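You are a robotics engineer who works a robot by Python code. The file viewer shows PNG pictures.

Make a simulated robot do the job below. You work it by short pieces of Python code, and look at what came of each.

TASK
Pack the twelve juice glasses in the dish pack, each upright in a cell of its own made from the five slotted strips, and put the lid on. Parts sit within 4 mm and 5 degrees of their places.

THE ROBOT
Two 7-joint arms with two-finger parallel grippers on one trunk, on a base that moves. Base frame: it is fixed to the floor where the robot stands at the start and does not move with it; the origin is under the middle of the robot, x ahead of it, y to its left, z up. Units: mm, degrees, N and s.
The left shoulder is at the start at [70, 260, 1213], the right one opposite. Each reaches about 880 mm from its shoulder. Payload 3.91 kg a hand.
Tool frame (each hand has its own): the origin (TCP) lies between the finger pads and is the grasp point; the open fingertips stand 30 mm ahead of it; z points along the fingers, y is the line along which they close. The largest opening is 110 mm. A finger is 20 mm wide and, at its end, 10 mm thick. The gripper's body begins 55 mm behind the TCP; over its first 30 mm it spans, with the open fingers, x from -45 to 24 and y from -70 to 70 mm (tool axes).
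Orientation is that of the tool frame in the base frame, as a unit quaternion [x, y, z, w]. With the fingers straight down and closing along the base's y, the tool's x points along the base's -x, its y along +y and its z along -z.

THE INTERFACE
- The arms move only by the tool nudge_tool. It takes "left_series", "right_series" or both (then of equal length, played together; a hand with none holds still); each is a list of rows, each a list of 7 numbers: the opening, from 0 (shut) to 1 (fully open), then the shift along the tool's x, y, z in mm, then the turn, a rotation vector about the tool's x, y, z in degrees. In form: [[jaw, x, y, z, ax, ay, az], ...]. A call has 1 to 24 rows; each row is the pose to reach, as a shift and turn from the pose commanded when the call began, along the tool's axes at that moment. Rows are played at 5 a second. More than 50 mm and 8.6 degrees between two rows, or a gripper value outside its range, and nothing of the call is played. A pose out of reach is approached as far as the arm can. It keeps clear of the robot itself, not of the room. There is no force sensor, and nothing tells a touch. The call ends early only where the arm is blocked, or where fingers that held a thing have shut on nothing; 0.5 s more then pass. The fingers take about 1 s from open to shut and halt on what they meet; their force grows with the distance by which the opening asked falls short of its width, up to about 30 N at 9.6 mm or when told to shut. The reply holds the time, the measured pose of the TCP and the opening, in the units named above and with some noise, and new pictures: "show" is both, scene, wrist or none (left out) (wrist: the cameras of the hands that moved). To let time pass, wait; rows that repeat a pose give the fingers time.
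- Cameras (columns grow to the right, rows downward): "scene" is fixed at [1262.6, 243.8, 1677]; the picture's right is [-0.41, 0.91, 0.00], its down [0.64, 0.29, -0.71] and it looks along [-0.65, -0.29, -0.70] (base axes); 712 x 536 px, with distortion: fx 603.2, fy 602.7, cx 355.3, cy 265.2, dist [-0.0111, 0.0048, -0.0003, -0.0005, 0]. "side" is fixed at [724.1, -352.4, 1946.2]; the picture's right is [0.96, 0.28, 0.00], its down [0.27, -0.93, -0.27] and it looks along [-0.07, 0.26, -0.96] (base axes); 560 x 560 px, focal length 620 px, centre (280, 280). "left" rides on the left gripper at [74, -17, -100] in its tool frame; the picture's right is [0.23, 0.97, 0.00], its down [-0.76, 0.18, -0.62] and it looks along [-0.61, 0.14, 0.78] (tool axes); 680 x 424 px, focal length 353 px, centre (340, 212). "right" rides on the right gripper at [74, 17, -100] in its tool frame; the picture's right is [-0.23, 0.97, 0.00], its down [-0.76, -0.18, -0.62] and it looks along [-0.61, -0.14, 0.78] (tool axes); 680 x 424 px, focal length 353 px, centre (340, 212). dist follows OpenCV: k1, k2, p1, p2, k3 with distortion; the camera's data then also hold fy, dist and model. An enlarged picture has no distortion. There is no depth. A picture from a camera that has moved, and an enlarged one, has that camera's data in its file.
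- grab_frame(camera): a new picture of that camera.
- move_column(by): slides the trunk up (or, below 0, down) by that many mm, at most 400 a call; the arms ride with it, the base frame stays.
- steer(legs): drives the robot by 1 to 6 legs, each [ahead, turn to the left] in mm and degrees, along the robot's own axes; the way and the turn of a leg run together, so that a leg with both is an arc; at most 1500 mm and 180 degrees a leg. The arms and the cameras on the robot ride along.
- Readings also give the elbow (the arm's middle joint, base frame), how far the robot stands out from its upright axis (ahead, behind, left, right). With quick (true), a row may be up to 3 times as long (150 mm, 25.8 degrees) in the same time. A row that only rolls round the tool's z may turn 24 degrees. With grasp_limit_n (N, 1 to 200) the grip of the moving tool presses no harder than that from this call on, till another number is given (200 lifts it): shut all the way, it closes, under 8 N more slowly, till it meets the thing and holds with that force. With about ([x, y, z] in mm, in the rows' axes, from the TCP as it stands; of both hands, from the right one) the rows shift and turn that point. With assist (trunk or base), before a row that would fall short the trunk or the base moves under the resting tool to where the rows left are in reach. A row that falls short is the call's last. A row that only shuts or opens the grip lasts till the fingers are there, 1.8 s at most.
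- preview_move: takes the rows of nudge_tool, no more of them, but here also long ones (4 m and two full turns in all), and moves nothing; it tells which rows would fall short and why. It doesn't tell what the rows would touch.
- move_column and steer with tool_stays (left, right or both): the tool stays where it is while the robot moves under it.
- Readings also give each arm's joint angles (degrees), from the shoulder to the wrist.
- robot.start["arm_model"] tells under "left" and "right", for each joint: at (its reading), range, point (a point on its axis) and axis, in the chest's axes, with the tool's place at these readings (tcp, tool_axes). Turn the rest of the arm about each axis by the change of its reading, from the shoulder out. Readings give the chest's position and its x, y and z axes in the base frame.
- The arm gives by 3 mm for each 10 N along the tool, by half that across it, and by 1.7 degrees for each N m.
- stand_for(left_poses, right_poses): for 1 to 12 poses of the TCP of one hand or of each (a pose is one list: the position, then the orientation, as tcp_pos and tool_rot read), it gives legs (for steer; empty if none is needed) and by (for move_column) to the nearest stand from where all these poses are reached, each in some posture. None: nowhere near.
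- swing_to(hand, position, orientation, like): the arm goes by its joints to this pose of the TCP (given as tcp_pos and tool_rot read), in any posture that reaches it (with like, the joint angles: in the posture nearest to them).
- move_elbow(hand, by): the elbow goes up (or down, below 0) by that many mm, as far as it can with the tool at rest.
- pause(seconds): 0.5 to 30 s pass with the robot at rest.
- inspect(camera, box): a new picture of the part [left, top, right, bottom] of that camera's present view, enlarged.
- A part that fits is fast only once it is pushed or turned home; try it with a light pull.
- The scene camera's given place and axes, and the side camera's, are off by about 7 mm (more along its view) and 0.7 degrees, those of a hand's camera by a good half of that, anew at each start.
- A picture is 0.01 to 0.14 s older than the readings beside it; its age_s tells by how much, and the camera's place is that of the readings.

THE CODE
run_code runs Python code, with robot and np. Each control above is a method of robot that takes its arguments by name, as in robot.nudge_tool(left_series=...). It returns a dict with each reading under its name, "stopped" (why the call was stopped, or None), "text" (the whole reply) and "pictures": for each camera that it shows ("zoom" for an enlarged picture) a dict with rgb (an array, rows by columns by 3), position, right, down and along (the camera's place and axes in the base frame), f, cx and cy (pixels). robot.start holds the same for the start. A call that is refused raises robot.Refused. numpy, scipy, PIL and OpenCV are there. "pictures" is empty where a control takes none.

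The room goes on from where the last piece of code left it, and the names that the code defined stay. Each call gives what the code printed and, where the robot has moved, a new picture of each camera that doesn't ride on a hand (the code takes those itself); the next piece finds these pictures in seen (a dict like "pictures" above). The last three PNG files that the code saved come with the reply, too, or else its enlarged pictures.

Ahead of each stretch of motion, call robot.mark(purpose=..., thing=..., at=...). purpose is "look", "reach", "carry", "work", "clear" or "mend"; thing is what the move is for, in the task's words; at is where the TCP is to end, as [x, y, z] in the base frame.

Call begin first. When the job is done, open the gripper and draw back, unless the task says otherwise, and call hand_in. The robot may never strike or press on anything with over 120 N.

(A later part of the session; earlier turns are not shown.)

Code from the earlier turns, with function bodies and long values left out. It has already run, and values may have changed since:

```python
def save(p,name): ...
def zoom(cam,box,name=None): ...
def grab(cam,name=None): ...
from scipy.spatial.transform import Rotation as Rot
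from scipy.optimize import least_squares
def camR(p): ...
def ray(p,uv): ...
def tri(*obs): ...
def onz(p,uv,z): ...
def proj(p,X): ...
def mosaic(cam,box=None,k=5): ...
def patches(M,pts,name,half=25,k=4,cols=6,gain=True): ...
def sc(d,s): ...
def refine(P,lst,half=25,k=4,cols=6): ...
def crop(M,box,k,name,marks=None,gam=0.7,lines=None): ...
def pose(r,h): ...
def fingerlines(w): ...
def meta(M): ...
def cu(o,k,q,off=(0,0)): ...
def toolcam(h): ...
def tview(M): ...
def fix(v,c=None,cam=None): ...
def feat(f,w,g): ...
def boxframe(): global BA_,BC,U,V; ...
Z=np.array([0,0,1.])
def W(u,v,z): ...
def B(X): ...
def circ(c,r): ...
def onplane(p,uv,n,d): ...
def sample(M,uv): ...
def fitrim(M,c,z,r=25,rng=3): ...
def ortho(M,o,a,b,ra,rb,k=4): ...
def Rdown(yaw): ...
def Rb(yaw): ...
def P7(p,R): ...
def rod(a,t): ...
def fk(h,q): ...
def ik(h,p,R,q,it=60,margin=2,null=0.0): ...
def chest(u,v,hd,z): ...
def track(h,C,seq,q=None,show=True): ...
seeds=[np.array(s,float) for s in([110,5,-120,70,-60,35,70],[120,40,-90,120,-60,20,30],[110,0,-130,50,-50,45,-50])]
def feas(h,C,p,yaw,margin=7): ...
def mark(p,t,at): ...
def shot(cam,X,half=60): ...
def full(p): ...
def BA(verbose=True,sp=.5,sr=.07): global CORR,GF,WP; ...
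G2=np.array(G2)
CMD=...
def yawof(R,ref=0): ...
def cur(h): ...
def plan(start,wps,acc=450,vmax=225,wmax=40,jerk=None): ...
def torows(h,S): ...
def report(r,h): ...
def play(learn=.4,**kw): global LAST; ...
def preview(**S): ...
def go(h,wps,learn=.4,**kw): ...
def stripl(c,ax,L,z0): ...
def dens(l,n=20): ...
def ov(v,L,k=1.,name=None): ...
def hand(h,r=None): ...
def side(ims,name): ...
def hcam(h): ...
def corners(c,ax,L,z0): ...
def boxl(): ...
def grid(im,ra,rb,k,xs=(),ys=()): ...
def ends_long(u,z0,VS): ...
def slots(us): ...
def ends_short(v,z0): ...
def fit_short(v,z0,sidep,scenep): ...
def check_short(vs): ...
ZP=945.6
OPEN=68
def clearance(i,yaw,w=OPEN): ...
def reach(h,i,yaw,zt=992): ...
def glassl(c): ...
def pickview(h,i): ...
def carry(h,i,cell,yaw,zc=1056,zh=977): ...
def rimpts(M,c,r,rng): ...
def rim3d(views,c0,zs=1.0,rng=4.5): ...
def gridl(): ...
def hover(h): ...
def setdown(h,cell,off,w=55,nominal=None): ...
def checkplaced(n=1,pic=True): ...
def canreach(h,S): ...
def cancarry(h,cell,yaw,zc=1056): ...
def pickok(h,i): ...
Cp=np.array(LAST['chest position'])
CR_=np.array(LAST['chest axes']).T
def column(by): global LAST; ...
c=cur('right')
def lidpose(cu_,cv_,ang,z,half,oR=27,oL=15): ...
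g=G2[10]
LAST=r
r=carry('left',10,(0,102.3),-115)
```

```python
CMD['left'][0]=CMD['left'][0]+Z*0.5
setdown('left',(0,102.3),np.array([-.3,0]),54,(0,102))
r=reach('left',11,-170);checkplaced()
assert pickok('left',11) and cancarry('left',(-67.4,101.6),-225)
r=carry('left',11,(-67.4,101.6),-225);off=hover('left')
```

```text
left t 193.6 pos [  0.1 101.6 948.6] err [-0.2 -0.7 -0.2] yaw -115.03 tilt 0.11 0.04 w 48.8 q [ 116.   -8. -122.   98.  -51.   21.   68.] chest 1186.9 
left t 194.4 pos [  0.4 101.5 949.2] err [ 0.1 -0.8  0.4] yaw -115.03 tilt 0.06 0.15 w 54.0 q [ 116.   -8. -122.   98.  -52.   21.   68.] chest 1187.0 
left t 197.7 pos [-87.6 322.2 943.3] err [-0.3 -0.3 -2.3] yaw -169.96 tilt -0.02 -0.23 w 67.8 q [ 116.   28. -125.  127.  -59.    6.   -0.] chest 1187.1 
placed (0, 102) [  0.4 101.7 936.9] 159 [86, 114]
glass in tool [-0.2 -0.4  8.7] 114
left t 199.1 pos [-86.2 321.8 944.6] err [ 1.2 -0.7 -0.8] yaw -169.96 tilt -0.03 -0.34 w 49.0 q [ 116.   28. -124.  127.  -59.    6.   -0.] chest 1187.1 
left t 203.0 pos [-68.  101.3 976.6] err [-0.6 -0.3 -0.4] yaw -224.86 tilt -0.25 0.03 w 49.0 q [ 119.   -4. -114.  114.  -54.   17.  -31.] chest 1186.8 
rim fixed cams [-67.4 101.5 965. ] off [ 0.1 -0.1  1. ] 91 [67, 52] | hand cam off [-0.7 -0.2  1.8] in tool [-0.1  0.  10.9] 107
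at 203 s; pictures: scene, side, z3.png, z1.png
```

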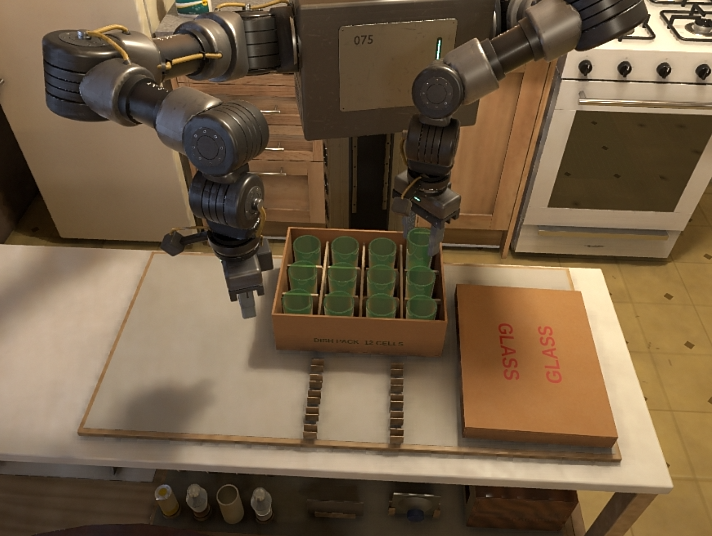

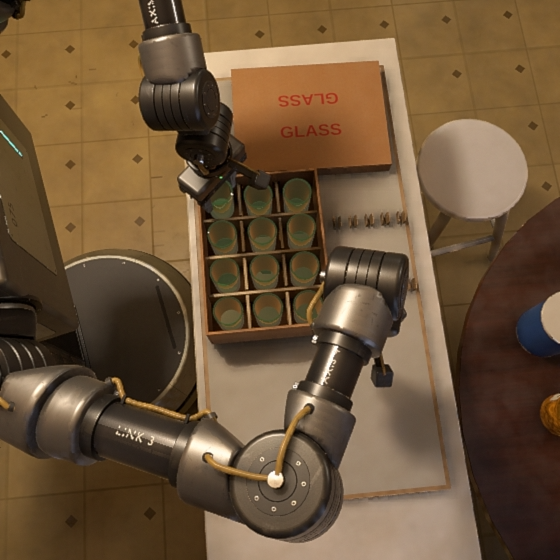

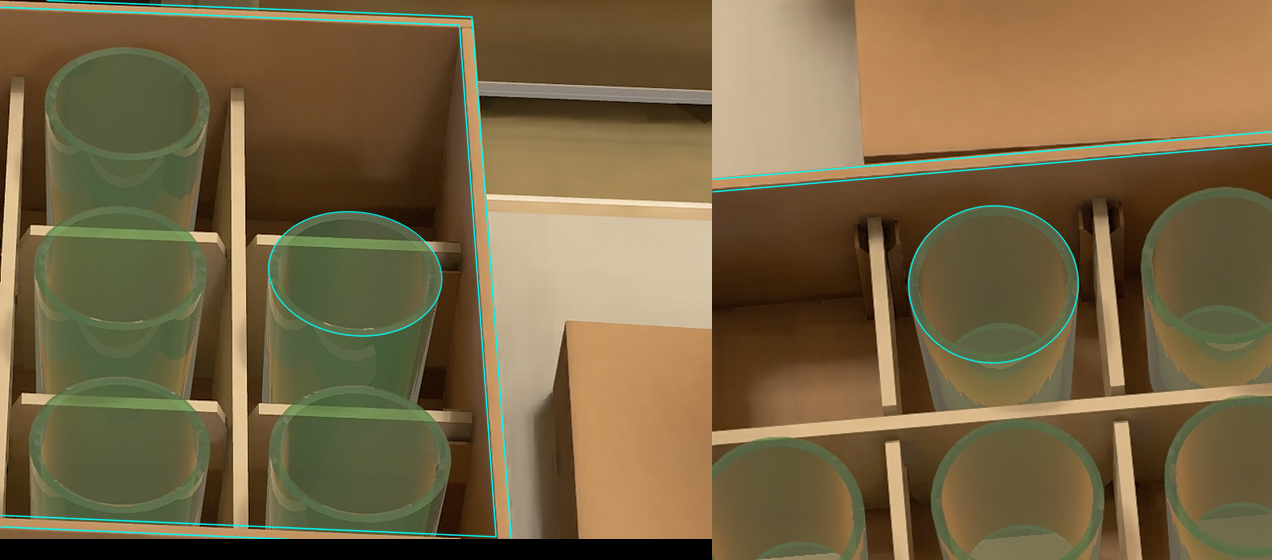

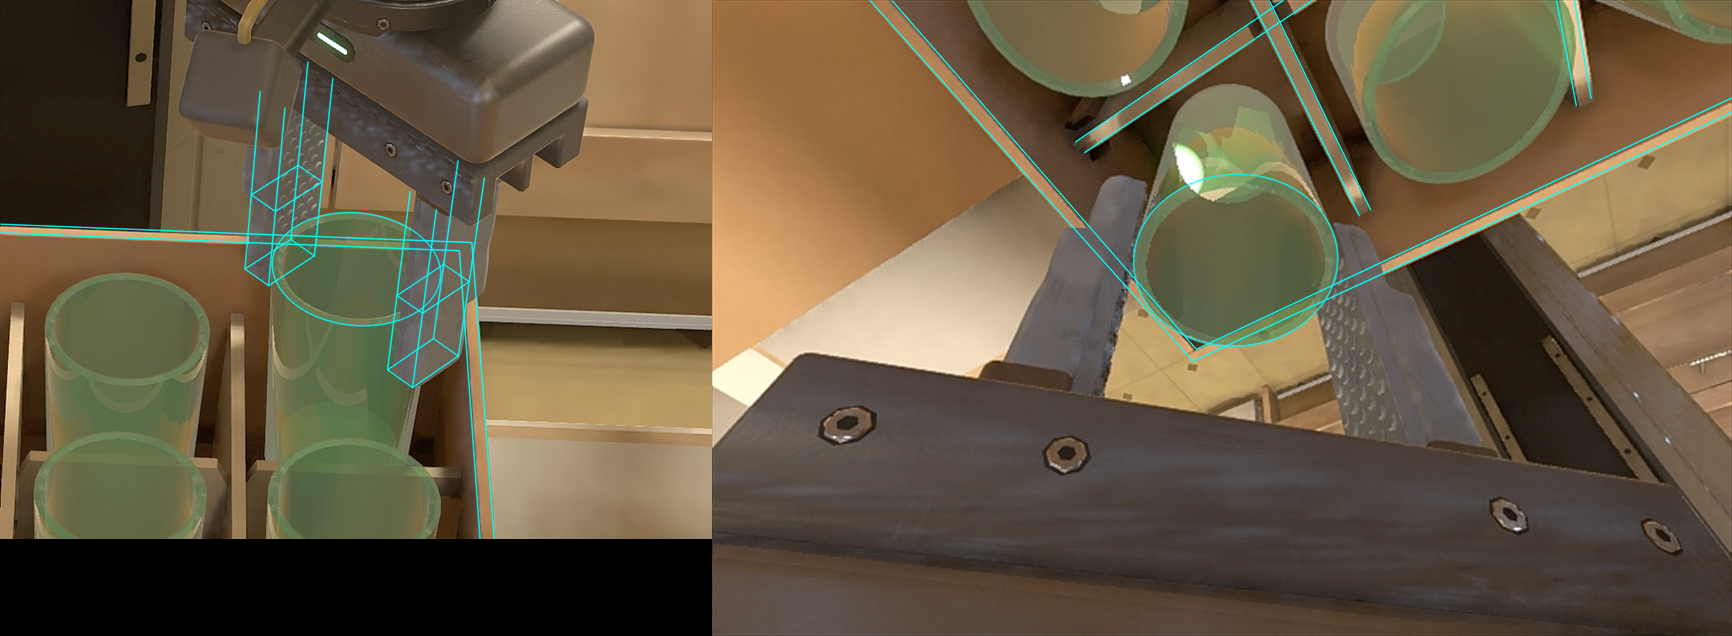

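```python
CMD['left'][0]=CMD['left'][0]+Z*0.3
setdown('left',(-67.5,101.6),np.array([0,0]),53.5,(-68,102))
LC=(112.2,279.9,-1.5)
sts=[(*LC,1000,126),(*LC,893,126),(*LC,893,118),(*LC,1000,118),(75,187,29,1000,118),(37,93,60,1000,118),(0,0,90,1000,118),(0,0,90,957,118)]
SR=[cur('right')]+[lidpose(*s)[0] for s in sts];c=cur('left');SL=[np.r_[c[:2],1000,c[3:]]]+[lidpose(*s)[1] for s in sts]
print(np.array(SR),np.array(SL));pv=preview(right=SR,left=SL)
```

```text
left t 204.5 pos [-67.2 101.5 948.8] err [ 0.3 -0.1 -0. ] yaw -224.86 tilt -0.25 0.03 w 49.0 q [ 116.   -5. -116.  113.  -54.   14.  -31.] chest 1186.8 
left t 205.6 pos [-67.4 101.2 948.4] err [ 0.1 -0.4 -0.4] yaw -224.97 tilt 0.16 0.03 w 53.1 q [ 116.   -5. -116.  113.  -54.   13.  -31.] chest 1186.8 
[[ 130.4 -169.2 1011.2  110.    14. ]
 [ 135.9  153.2 1000.    88.5   14. ]
 [ 135.9  153.2  893.    88.5   14. ]
 [ 136.1  161.2  893.    88.5   14. ]
 [ 136.1  161.2 1000.    88.5   14. ]
 [ 155.8   96.9 1000.   119.    14. ]
 [ 152.7   57.4 1000.   150.    14. ]
 [ 118.    27.  1000.   180.    14. ]
 [ 118.    27.   957.   180.    14. ]] [[ -67.5  101.6 1000.  -225.    53.5]
 [ 130.5  405.5 1000.  -271.5  110. ]
 [ 130.5  405.5  893.  -271.5  110. ]
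 [ 130.3  397.5  893.  -271.5  110. ]
 [ 130.3  397.5 1000.  -271.5  110. ]
 [  30.9  297.5 1000.  -241.   110. ]
 [ -57.7  165.  1000.  -210.   110. ]
 [-118.    15.  1000.  -180.   110. ]
 [-118.    15.   957.  -180.   110. ]]
every row is in reach
at 206 s; pictures: scene, side
```

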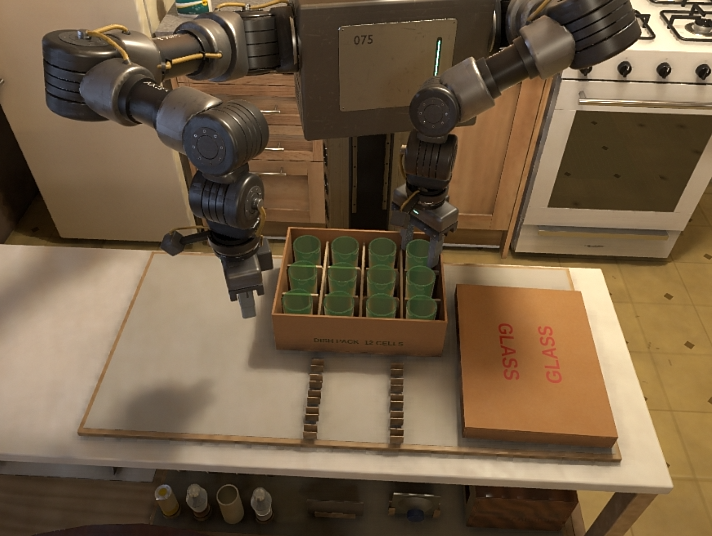

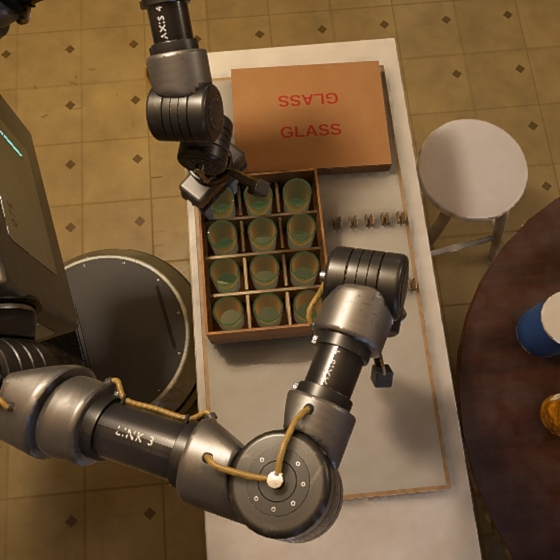

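```python
tR,tL=lidpose(*LC,893,126.5);c=cur('left')
SL=plan(c,[(c[0],c[1],1000,c[3],c[4],20,150),(tL[0],tL[1],985,tL[3],110,40),(*tL,0,80)])
SR=plan(cur('right'),[(tR[0],tR[1],990,tR[3],14,40),(*tR,0,80)],vmax=185)
n=max(len(SL),len(SR));print(len(SL),len(SR))
def stretch(S,c,n):
    S=np.vstack([c,S]);t=np.linspace(0,len(S)-1,n+1)[1:];return np.stack([np.interp(t,np.arange(len(S)),S[:,j]) for j in range(5)],1)
SR=np.vstack([np.tile(cur('right'),(n-len(SR),1)),SR]);SL=stretch(SL,c,n)
dmin=np.linalg.norm(SL[:,:2]-SR[:,:2],axis=1);print(dmin);assert dmin.min()>235 and n<=24
mark('reach','lid',W(*tL[:3]))
r=play(.3,left=SL,right=SR)
checkplaced(12,False)
def lidl(cu_,cv_,ang,z0):
    a=np.radians(ang);eu=np.cos(a)*U+np.sin(a)*V;ev=-np.sin(a)*U+np.cos(a)*V
    return [np.array([W(cu_,cv_,z)+eu*145.9*s+ev*111.8*t for s,t in[(1,1),(1,-1),(-1,-1),(-1,1),(1,1)]]) for z in(z0,z0+31.3)]
L=lidl(*LC,851)+hand('left')+hand('right')
side([ov(shot('scene',W(*tR[:2],890),60),L),ov(shot('scene',W(*tL[:2],890),80),L)],'z2.png')
side([ov(hcam('right'),L,1.2),ov(hcam('left'),L,1.2)],'z3.png');check_short([-68,0,68])
```

```text
17 15
[335.4 335.4 332.2 320.5 306.5 294.8 284.5 275.7 268.5 263.1 256.9 252.4 253.3 253.3 253.3 253.3 253.3]
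left t 209.5 pos [131.  405.5 892.2] err [ 0.5 -0.5 -0.8] yaw -271.50 tilt -0.13 -0.22 w 109.1 q [ 101.   13. -131.   59.  -60.   28. -145.] chest 1187.3 
right t 209.5 pos [134.9 153.4 893. ] err [-1.   0.7  0. ] yaw 88.41 tilt 0.16 -0.03 w 14.2 q [  98.  -11. -123.   55.  -65.   26.   84.] chest 1187.3 
placed (0, 34.3) [  2.1  34.  936.6] 90 [97, 2]
placed (68, 102) [ 69.5 101.6 936.6] 59 [31, 30]
placed (68, -102) [  67.4 -103.   936.9] 143 [84, 113]
placed (68, 34) [ 70.   35.2 936.6] 124 [91, 48]
placed (-68, 34) [-67.4  34.8 936.7] 89 [96, 0]
placed (68, -34) [ 68.2 -34.3 936.7] 163 [91, 116]
placed (0, -34) [ -0.2 -33.  936.6] 131 [97, 88]
placed (0, -102) [  -0.1 -101.6  936.5] 141 [87, 115]
placed (-68, -102) [ -66.9 -101.2  936.8] 162 [83, 114]
placed (-68, -34) [-68.  -32.7 936.6] 125 [94, 39]
placed (0, 102) [  1.1 101.7 936.6] 77 [100, 0]
placed (-68, 102) [-68.2 102.3 935.9] 96 [91, 20]
at 210 s; pictures: scene, side, z2.png, z3.png, z1.png
```

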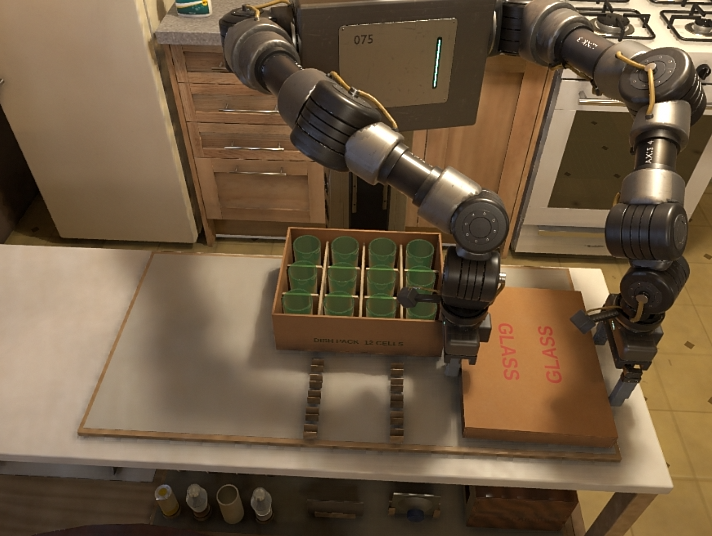

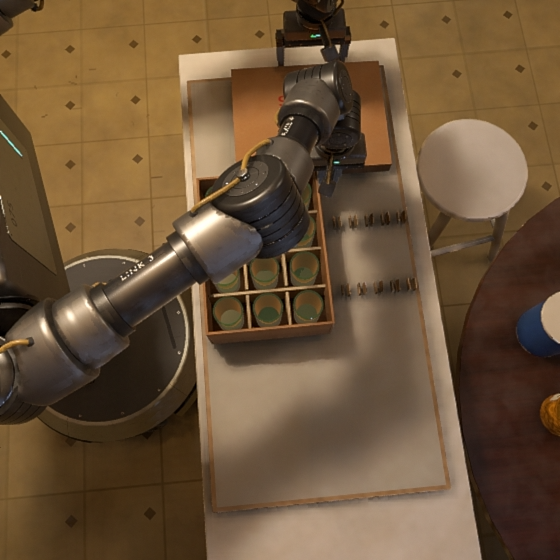

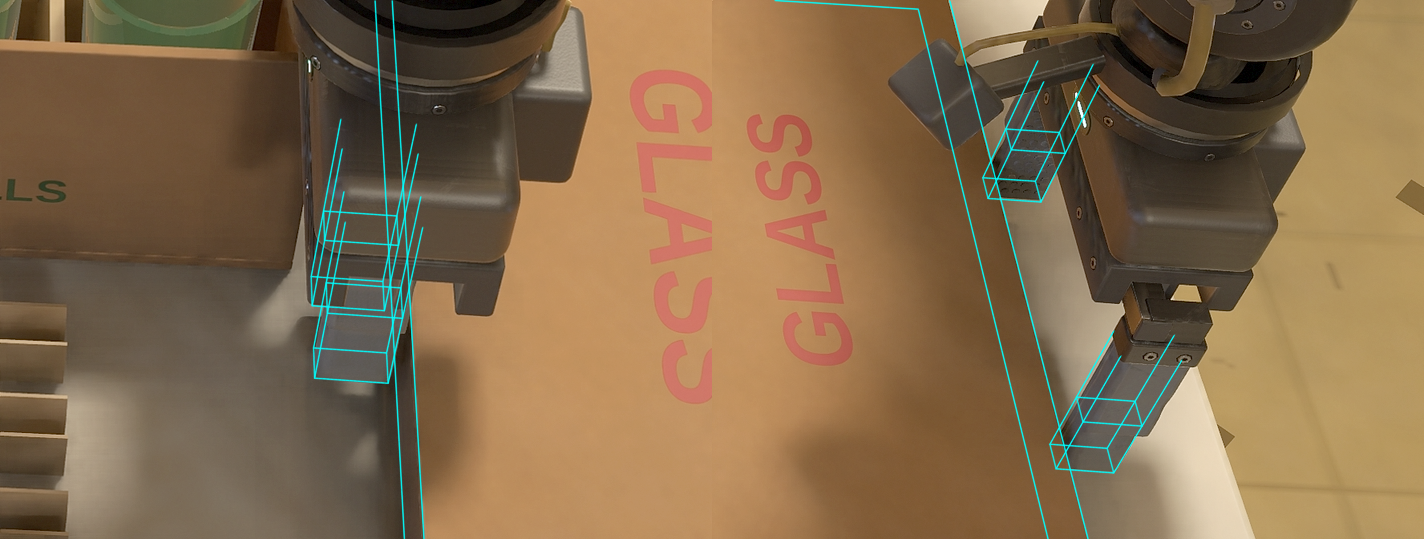

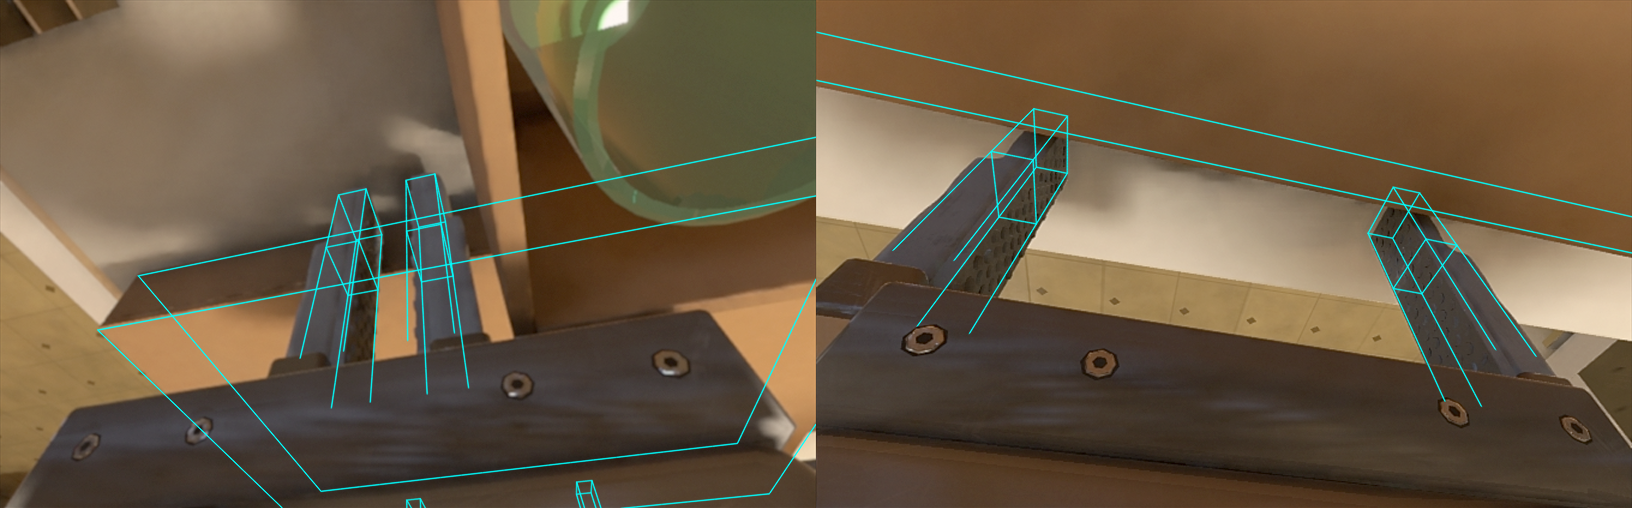

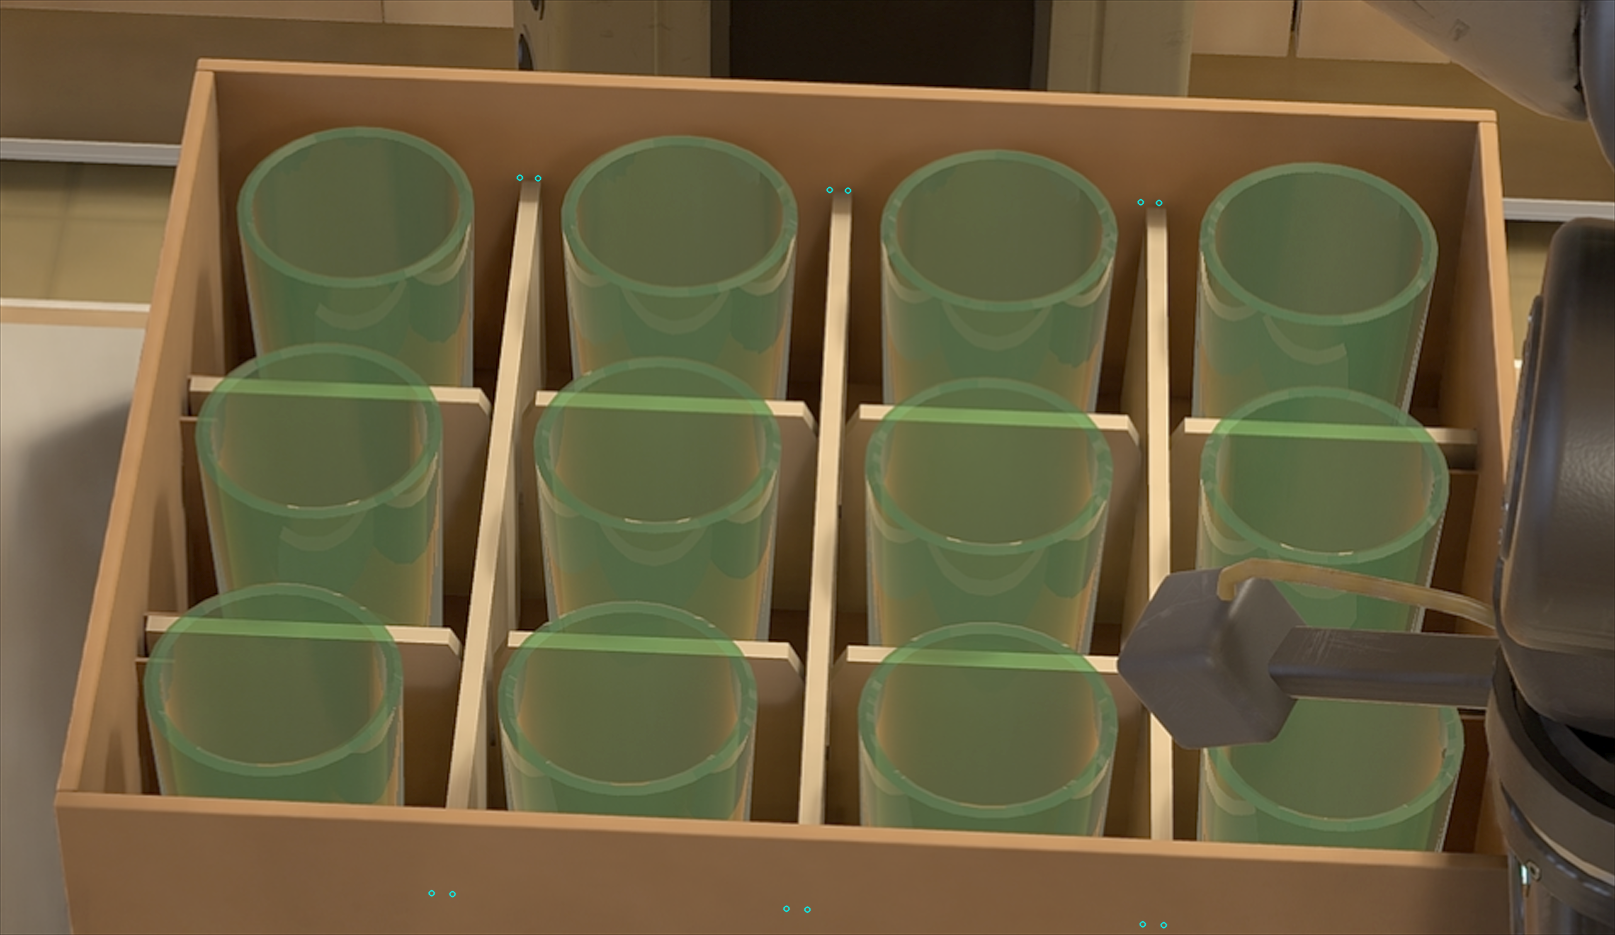

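```python
def lidrows(sts):
    P=[lidpose(*s) for s in sts];return dict(right=[p[0] for p in P],left=[p[1] for p in P])
def sep():
    a,b=pose(LAST,'left'),pose(LAST,'right');n=(a[1][:,0]+b[1][:,0])/2;print('half separation %.1f'%((b[0]-a[0])@n/2))
HALF=117.7
mark('reach','lid',W(*lidpose(*LC,893,HALF)[1][:3]))
r=play(0,**lidrows([(*LC,893,h) for h in(124,121.5,119.5,HALF)]));sep()
L=lidl(*LC,851)+hand('left')+hand('right')
side([ov(shot('scene',W(*tR[:2],890),60),L),ov(shot('scene',W(*tL[:2],890),80),L)],'z2.png')
HC0=[hcam('right'),hcam('left')];side([ov(v,L,1.2) for v in HC0],'z3.png')
```

```text
left t 210.7 pos [130.9 402.3 893.8] err [0.6 5.1 0.8] yaw -271.18 tilt 0.03 0.16 w 109.1 q [ 101.   13. -131.   60.  -61.   28. -144.] chest 1187.4 
right t 210.7 pos [135.3 158.5 892.5] err [-0.8 -3.  -0.5] yaw 88.41 tilt -0.00 -0.41 w 14.6 q [  98.  -13. -124.   52.  -65.   28.   83.] chest 1187.4 
half separation 121.8
at 211 s; pictures: scene, side, z2.png, z3.png
```

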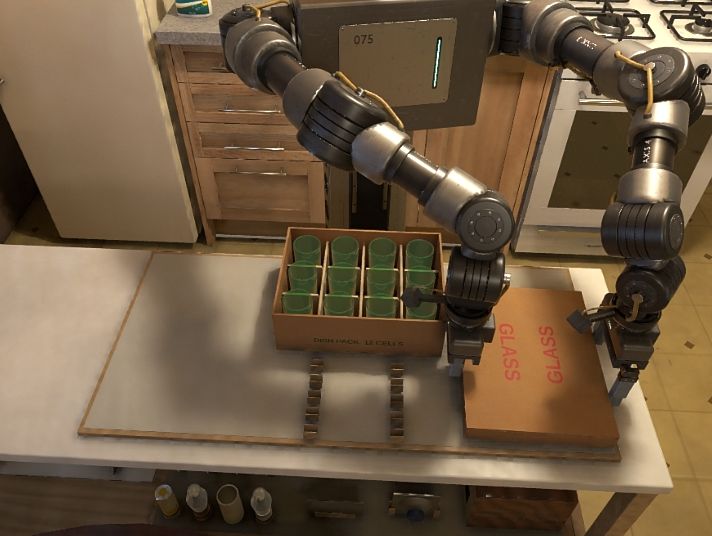

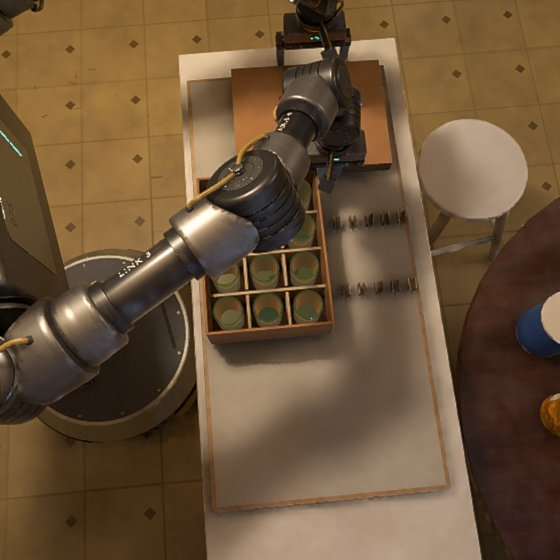

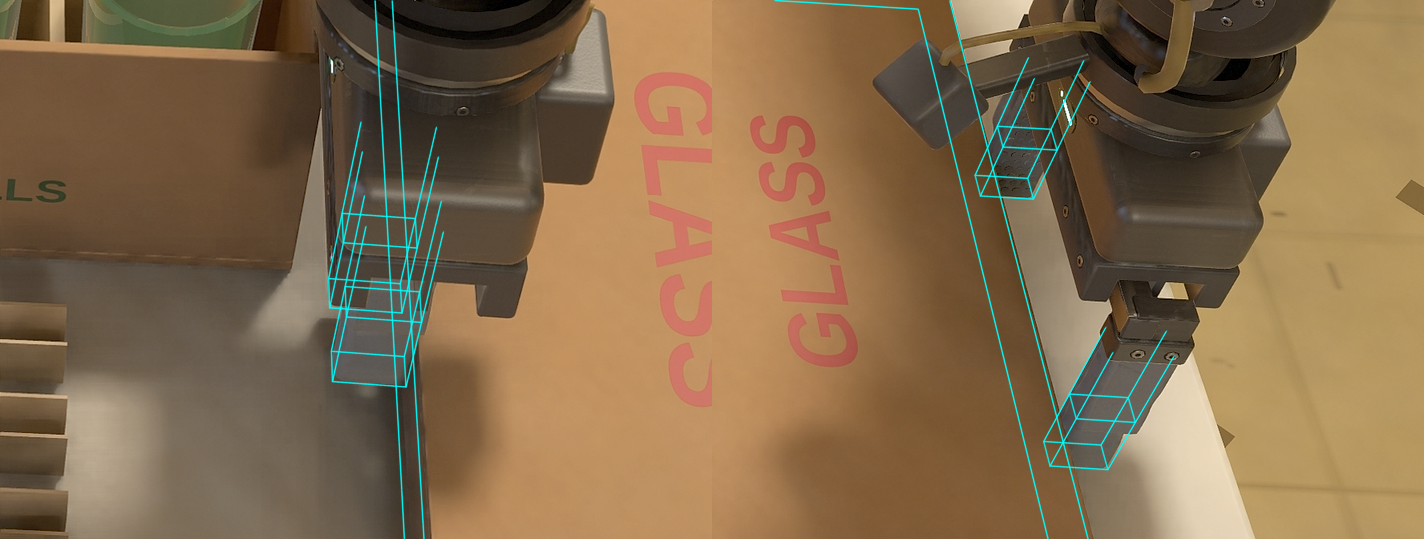

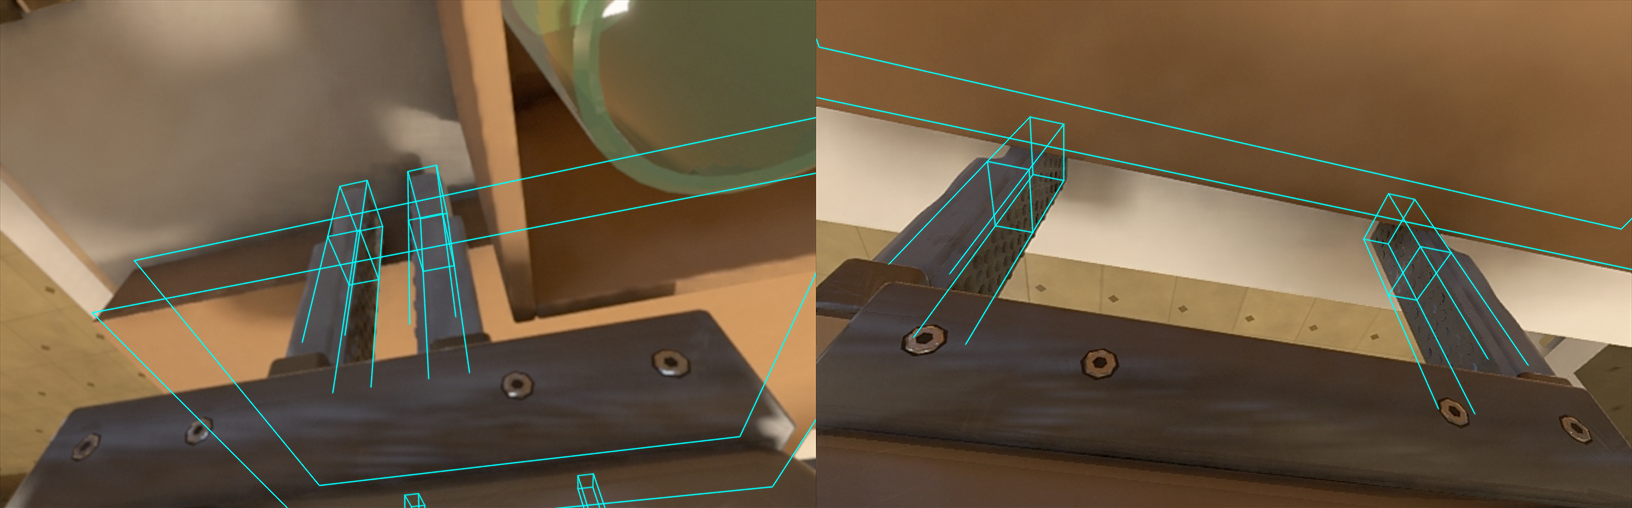

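```python
mark('carry','lid',W(*lidpose(0,0,90,957,HALF)[1][:3]))
r=play(0,**lidrows([(*LC,z,HALF) for z in(895,900,907,914,918)]));sep()
L=lidl(LC[0]+.5,LC[1]+1.5,LC[2]+.3,876)
M=mosaic('scene',[440,250,650,460],3);ov(M,L,1.6,'z1.png')
HC=[hcam('right'),hcam('left')];side([crop(v,full(v),1.2,None) for v in HC],'z3.png')
```

```text
left t 212.2 pos [129.4 403.3 917. ] err [-0.9  6.2 -1. ] yaw -271.02 tilt -0.10 0.35 w 109.1 q [ 103.   13. -131.   61.  -62.   29. -144.] chest 1187.4 
right t 212.2 pos [136.1 157.9 915.6] err [-0.1 -3.6 -2.4] yaw 88.41 tilt 0.22 -0.54 w 14.1 q [ 101.  -12. -123.   53.  -67.   29.   83.] chest 1187.4 
half separation 122.6
at 212 s; pictures: scene, side, z1.png, z3.png
```

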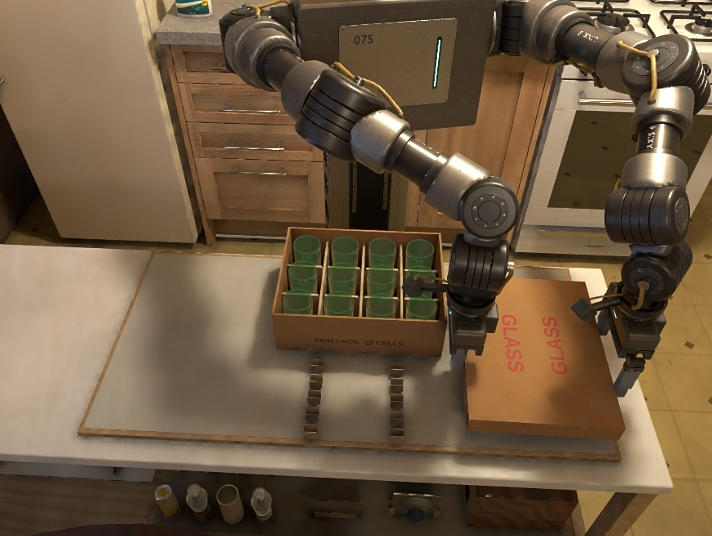

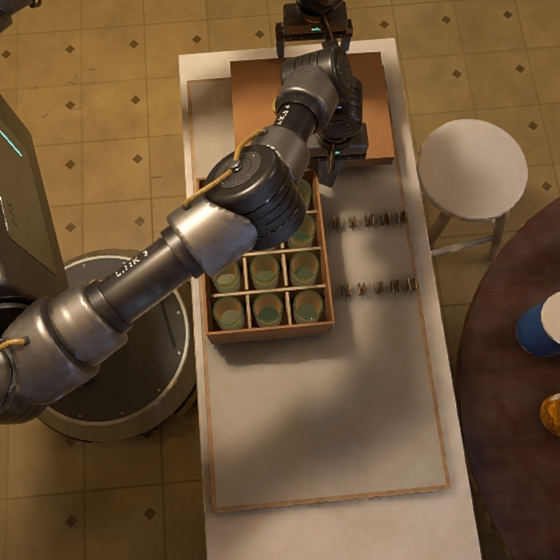

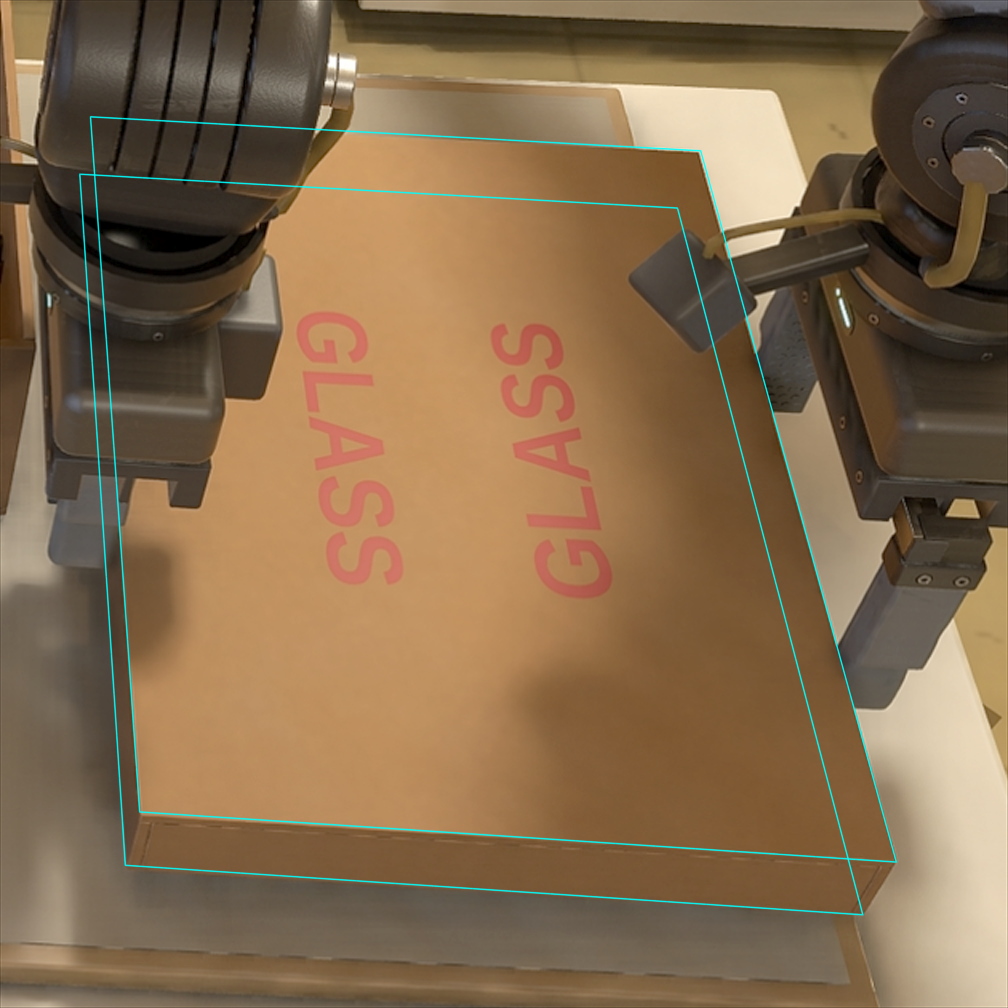

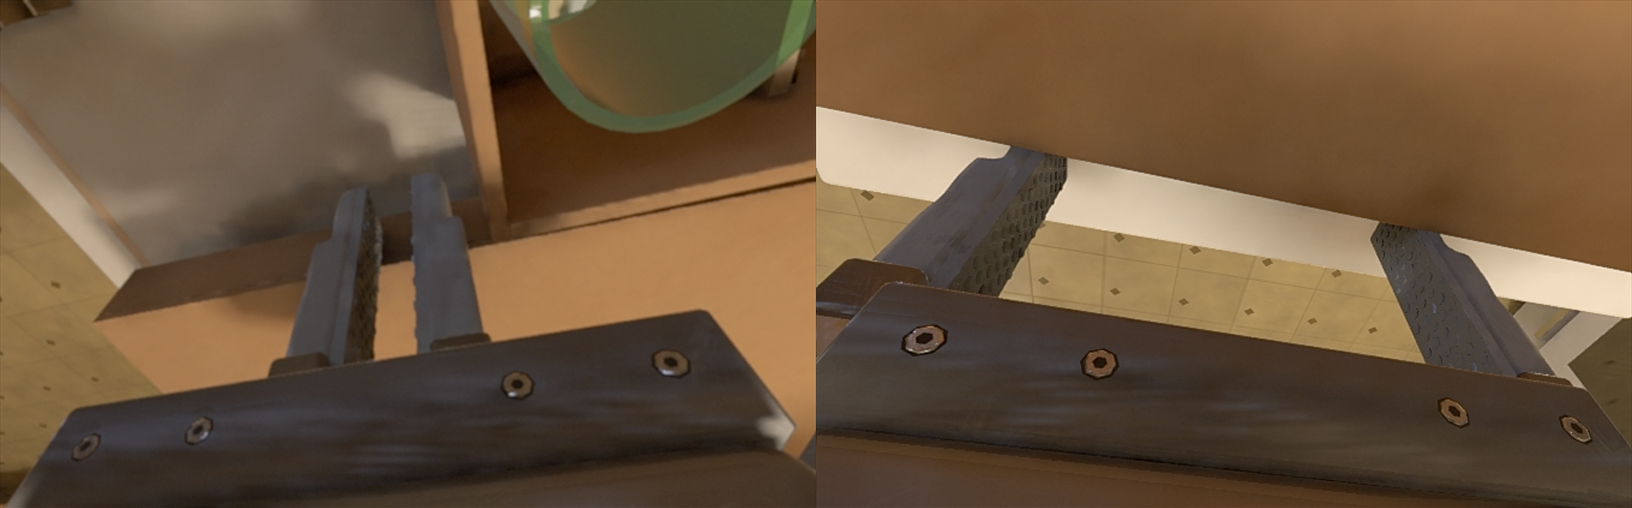

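```python
r=play(0,**lidrows([(*LC,z,HALF) for z in(923,935,952,971,988,1000,1005)]));sep()
w=np.minimum(np.minimum(np.arange(24)+.6,np.arange(24)[::-1]+.6),4.5);s=np.cumsum(w)/w.sum()
END=np.array([1.0,0.4,89.7])
sts=[(*(np.array(LC)+(END-LC)*t),1005-11*np.clip((t-.8)/.2,0,1)**2,HALF) for t in s]
rows=lidrows(sts);assert preview(**rows)['text'].startswith('every row')
r=play(0,**rows);sep()
def lidview(cu_,cv_,ang,z0):
    global LMS,LMD,LPS,LPD,LCN
    LMS=mosaic('scene',[255,205,465,345]);LMD=mosaic('side',[180,150,350,350])
    L=lidl(cu_,cv_,ang,z0)
    side([ov(LMS,L,.9),ov(LMD,L,.8)],'z1.png')
    LCN={n+t:L[k][i] for k,t in((1,'t'),(0,'b')) for i,n in enumerate(['NL','FL','FR','NR'])}
    LPS={n:proj(fix(LMS),LCN[n])[0] for n in['NLt','FLt','FRt','NRt','FLb','FRb']};LPD={n:proj(fix(LMD),LCN[n])[0] for n in['NLt','FLt','FRt','NRt','FRb','NRb']}
    patches(LMS,LPS,'z2.png');patches(LMD,LPD,'z3.png')
lidview(.5,.4,90,951)
```

```text
left t 214.2 pos [ 129.2  402.5 1005.4] err [-1.1  5.4  0.4] yaw -270.92 tilt 0.06 0.32 w 109.1 q [ 112.   13. -131.   62.  -68.   35. -146.] chest 1188.8 
right t 214.2 pos [ 135.   159.5 1004.3] err [-1.1 -2.  -0.7] yaw 88.41 tilt -0.00 -0.41 w 14.3 q [ 110.  -13. -122.   54.  -71.   37.   82.] chest 1188.8 
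half separation 121.4
every row is in reach
left t 219.4 pos [-120.9   14.1  992.3] err [-4.3 -1.9 -1.7] yaw -179.86 tilt -0.50 0.44 w 109.4 q [112. -14. -96. 112. -72.  16.  24.] chest 1188.0 
right t 219.4 pos [122.9  26.1 993.9] err [ 4.1 -0.7 -0.1] yaw 179.66 tilt 0.81 -0.04 w 14.4 q [ 118.    9. -126.   90.  -59.   26.    3.] chest 1188.0 
half separation 121.9
at 219 s; pictures: scene, side, z1.png, z2.png, z3.png
```

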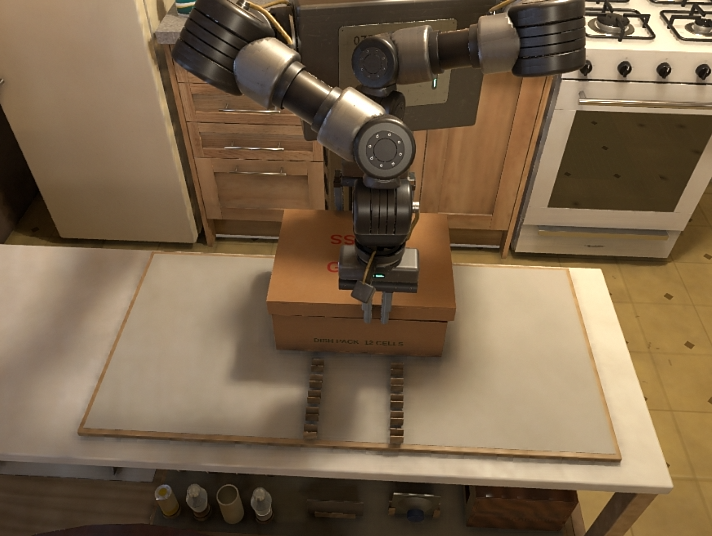

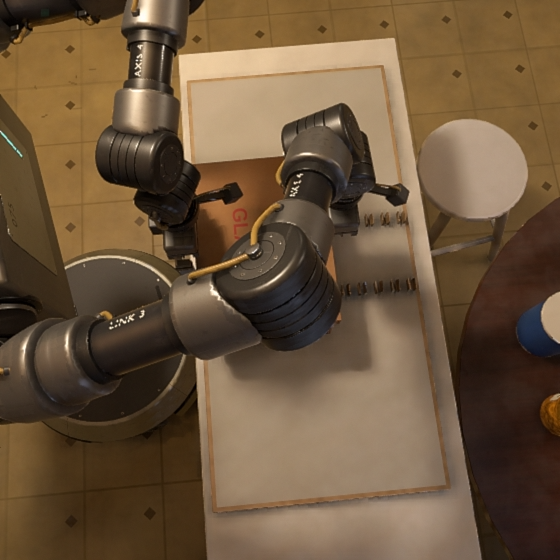

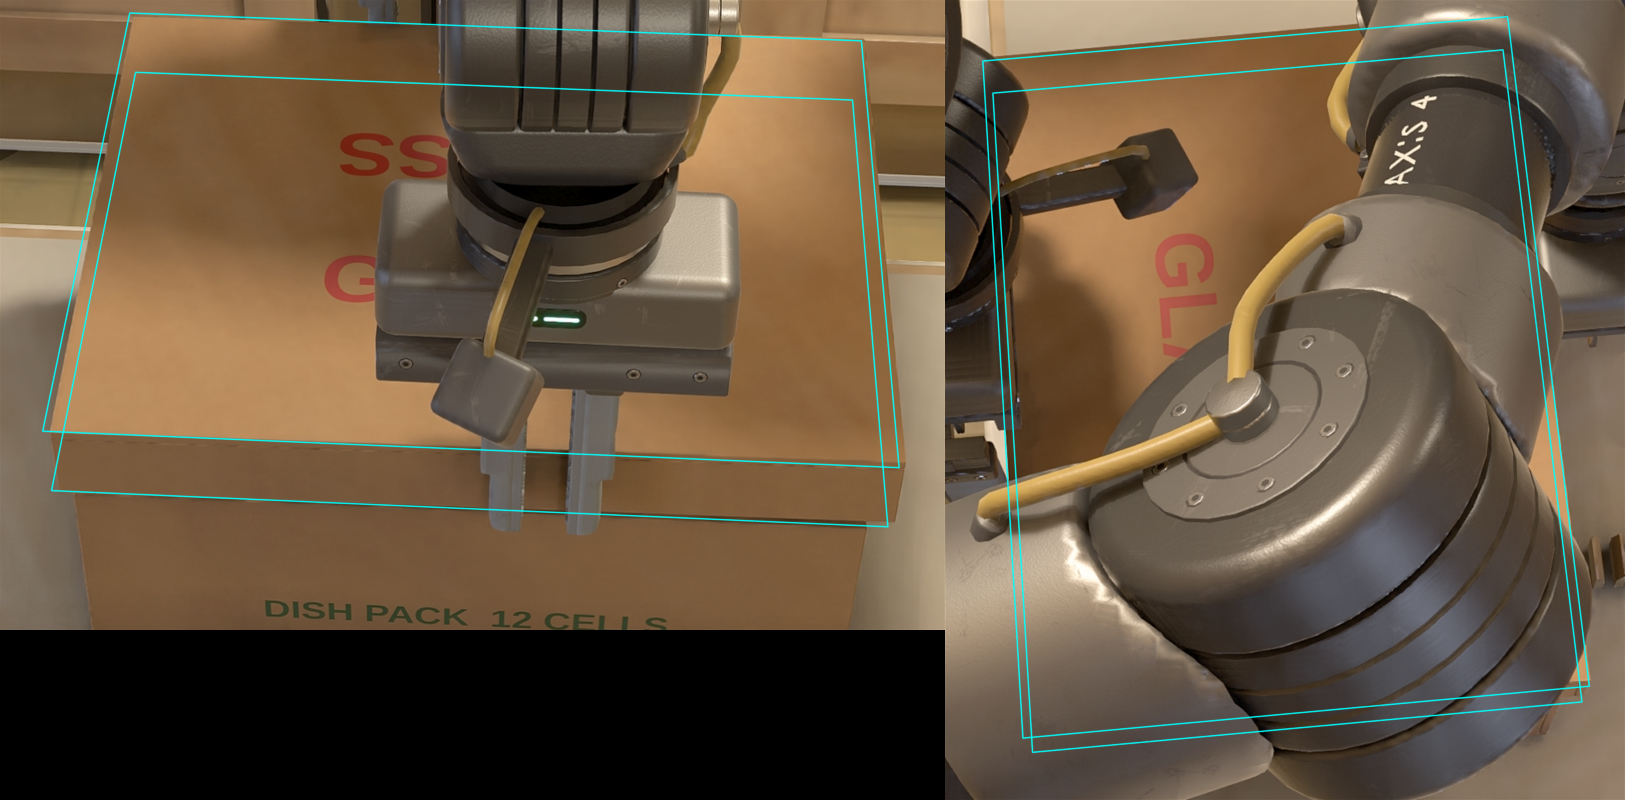

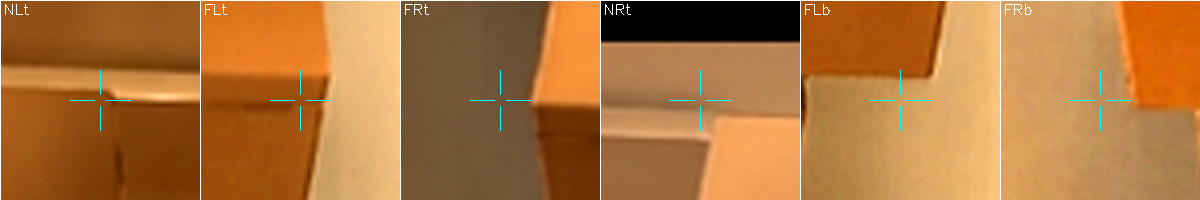

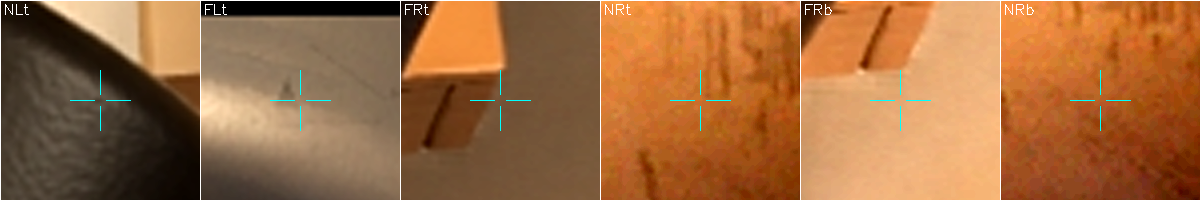

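```python
def edgepts(M,A,Bp,n=8,rng=14):
    f=fix(M);a,b=proj(f,np.array([A,Bp]));d=(b-a)/np.linalg.norm(b-a);nn=np.array([-d[1],d[0]]);out=[]
    for t in np.linspace(0,1,n):
        q=a+(b-a)*t;ss=np.arange(-rng,rng,.25)
        pr_=np.mean([sample(M,q+k*d+ss[:,None]*nn) for k in range(-4,5)],0)
        e=np.linalg.norm(pr_[6:]-pr_[:-6],axis=1);out.append(q+nn*ss[3+np.argmax(e)])
    return np.array(out)
def fit_lid(c0,ps,pd,edges):
    obs=[(fix(LMS),LCN[n],uv) for n,uv in refine(LPS,ps).items()]+[(fix(LMD),LCN[n],uv) for n,uv in refine(LPD,pd).items()]
    E=[(fix(M),LCN[a],LCN[b],edgepts(M,LCN[a]+(LCN[b]-LCN[a])*t0,LCN[a]+(LCN[b]-LCN[a])*t1,4)) for M,a,b,t0,t1 in edges]
    def res(x):
        R=Rot.from_rotvec(np.radians(x[3]*U+x[4]*V+x[5]*Z)).as_matrix();T=lambda X:c0+x[0]*U+x[1]*V+x[2]*Z+R@(X-c0)
        r=[proj(M,T(X))[0]-uv for M,X,uv in obs]
        for M,a,b,P in E:
            a,b=proj(M,np.array([T(a),T(b)]));d=(b-a)/np.linalg.norm(b-a);r.append((P-a)@np.array([-d[1],d[0]]))
        return np.concatenate(r)/.6
    s=least_squares(res,np.zeros(6),loss='soft_l1',f_scale=2);print('du dv dz, rot u v z',np.round(s.x,2).tolist(),'sd',np.round(np.sqrt(np.diag(np.linalg.inv(s.jac.T@s.jac))),2).tolist(),'res',s.fun*.6);return s.x
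x=fit_lid(W(.5,.4,951),[(113,91),(331,75),(531,103),(714,117),(934,77),(1134,107)],[None,None,(506,68),None,(908,68),None],[(LMD,'NLt','FLt',.08,.65),(LMD,'FLt','FRt',.64,.71)])
side([crop(v,full(v),1.2,None) for v in[hcam('right'),hcam('left')]],'z3.png')
```

```text
du dv dz, rot u v z [0.15, 1.97, 0.4, 0.33, -0.43, 0.3] sd [0.09, 0.07, 0.12, 0.05, 0.06, 0.03] res [ 0.1  0.   0.7 -0.  -0.5  0.3 -0.1 -0.2  0.4  0.3 -1.  -0.  -0.1  0.2 -0.  -0.2 -0.5 -0.   0.3  0.5 -0.2 -0.1 -0.3  0.1]
at 219 s; pictures: z3.png
```

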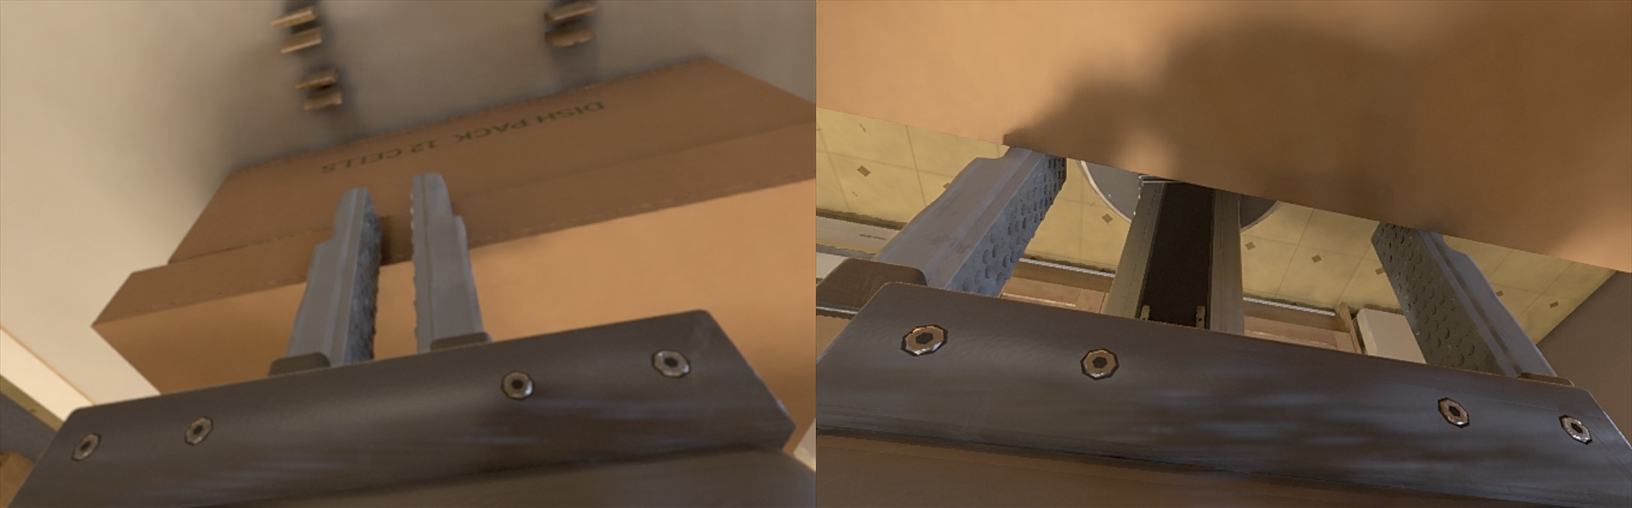

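```python
E2=END+[-.15,-1.8,-.3]
def lev(rows):
    rows['right']=[p-np.array([0,0,.4,0,0]) for p in rows['right']];rows['left']=[p+np.array([0,0,.4,0,0]) for p in rows['left']];return rows
r=play(0,**lev(lidrows([(*E2,z,HALF) for z in(992.5,990,987.5,985,983,981)])));sep()
lidview(.5,.4,90,938.4)
```

```text
left t 220.9 pos [-121.7   13.8  979.4] err [-5. -1. -2.] yaw -179.98 tilt -0.52 0.33 w 109.4 q [111. -14. -97. 111. -71.  15.  24.] chest 1188.0 
right t 220.9 pos [122.4  24.4 981.6] err [3.6 0.1 1. ] yaw 179.66 tilt 0.81 -0.04 w 14.4 q [ 116.   10. -126.   90.  -59.   25.    3.] chest 1188.0 
half separation 122.0
at 221 s; pictures: scene, side, z1.png, z2.png, z3.png
```

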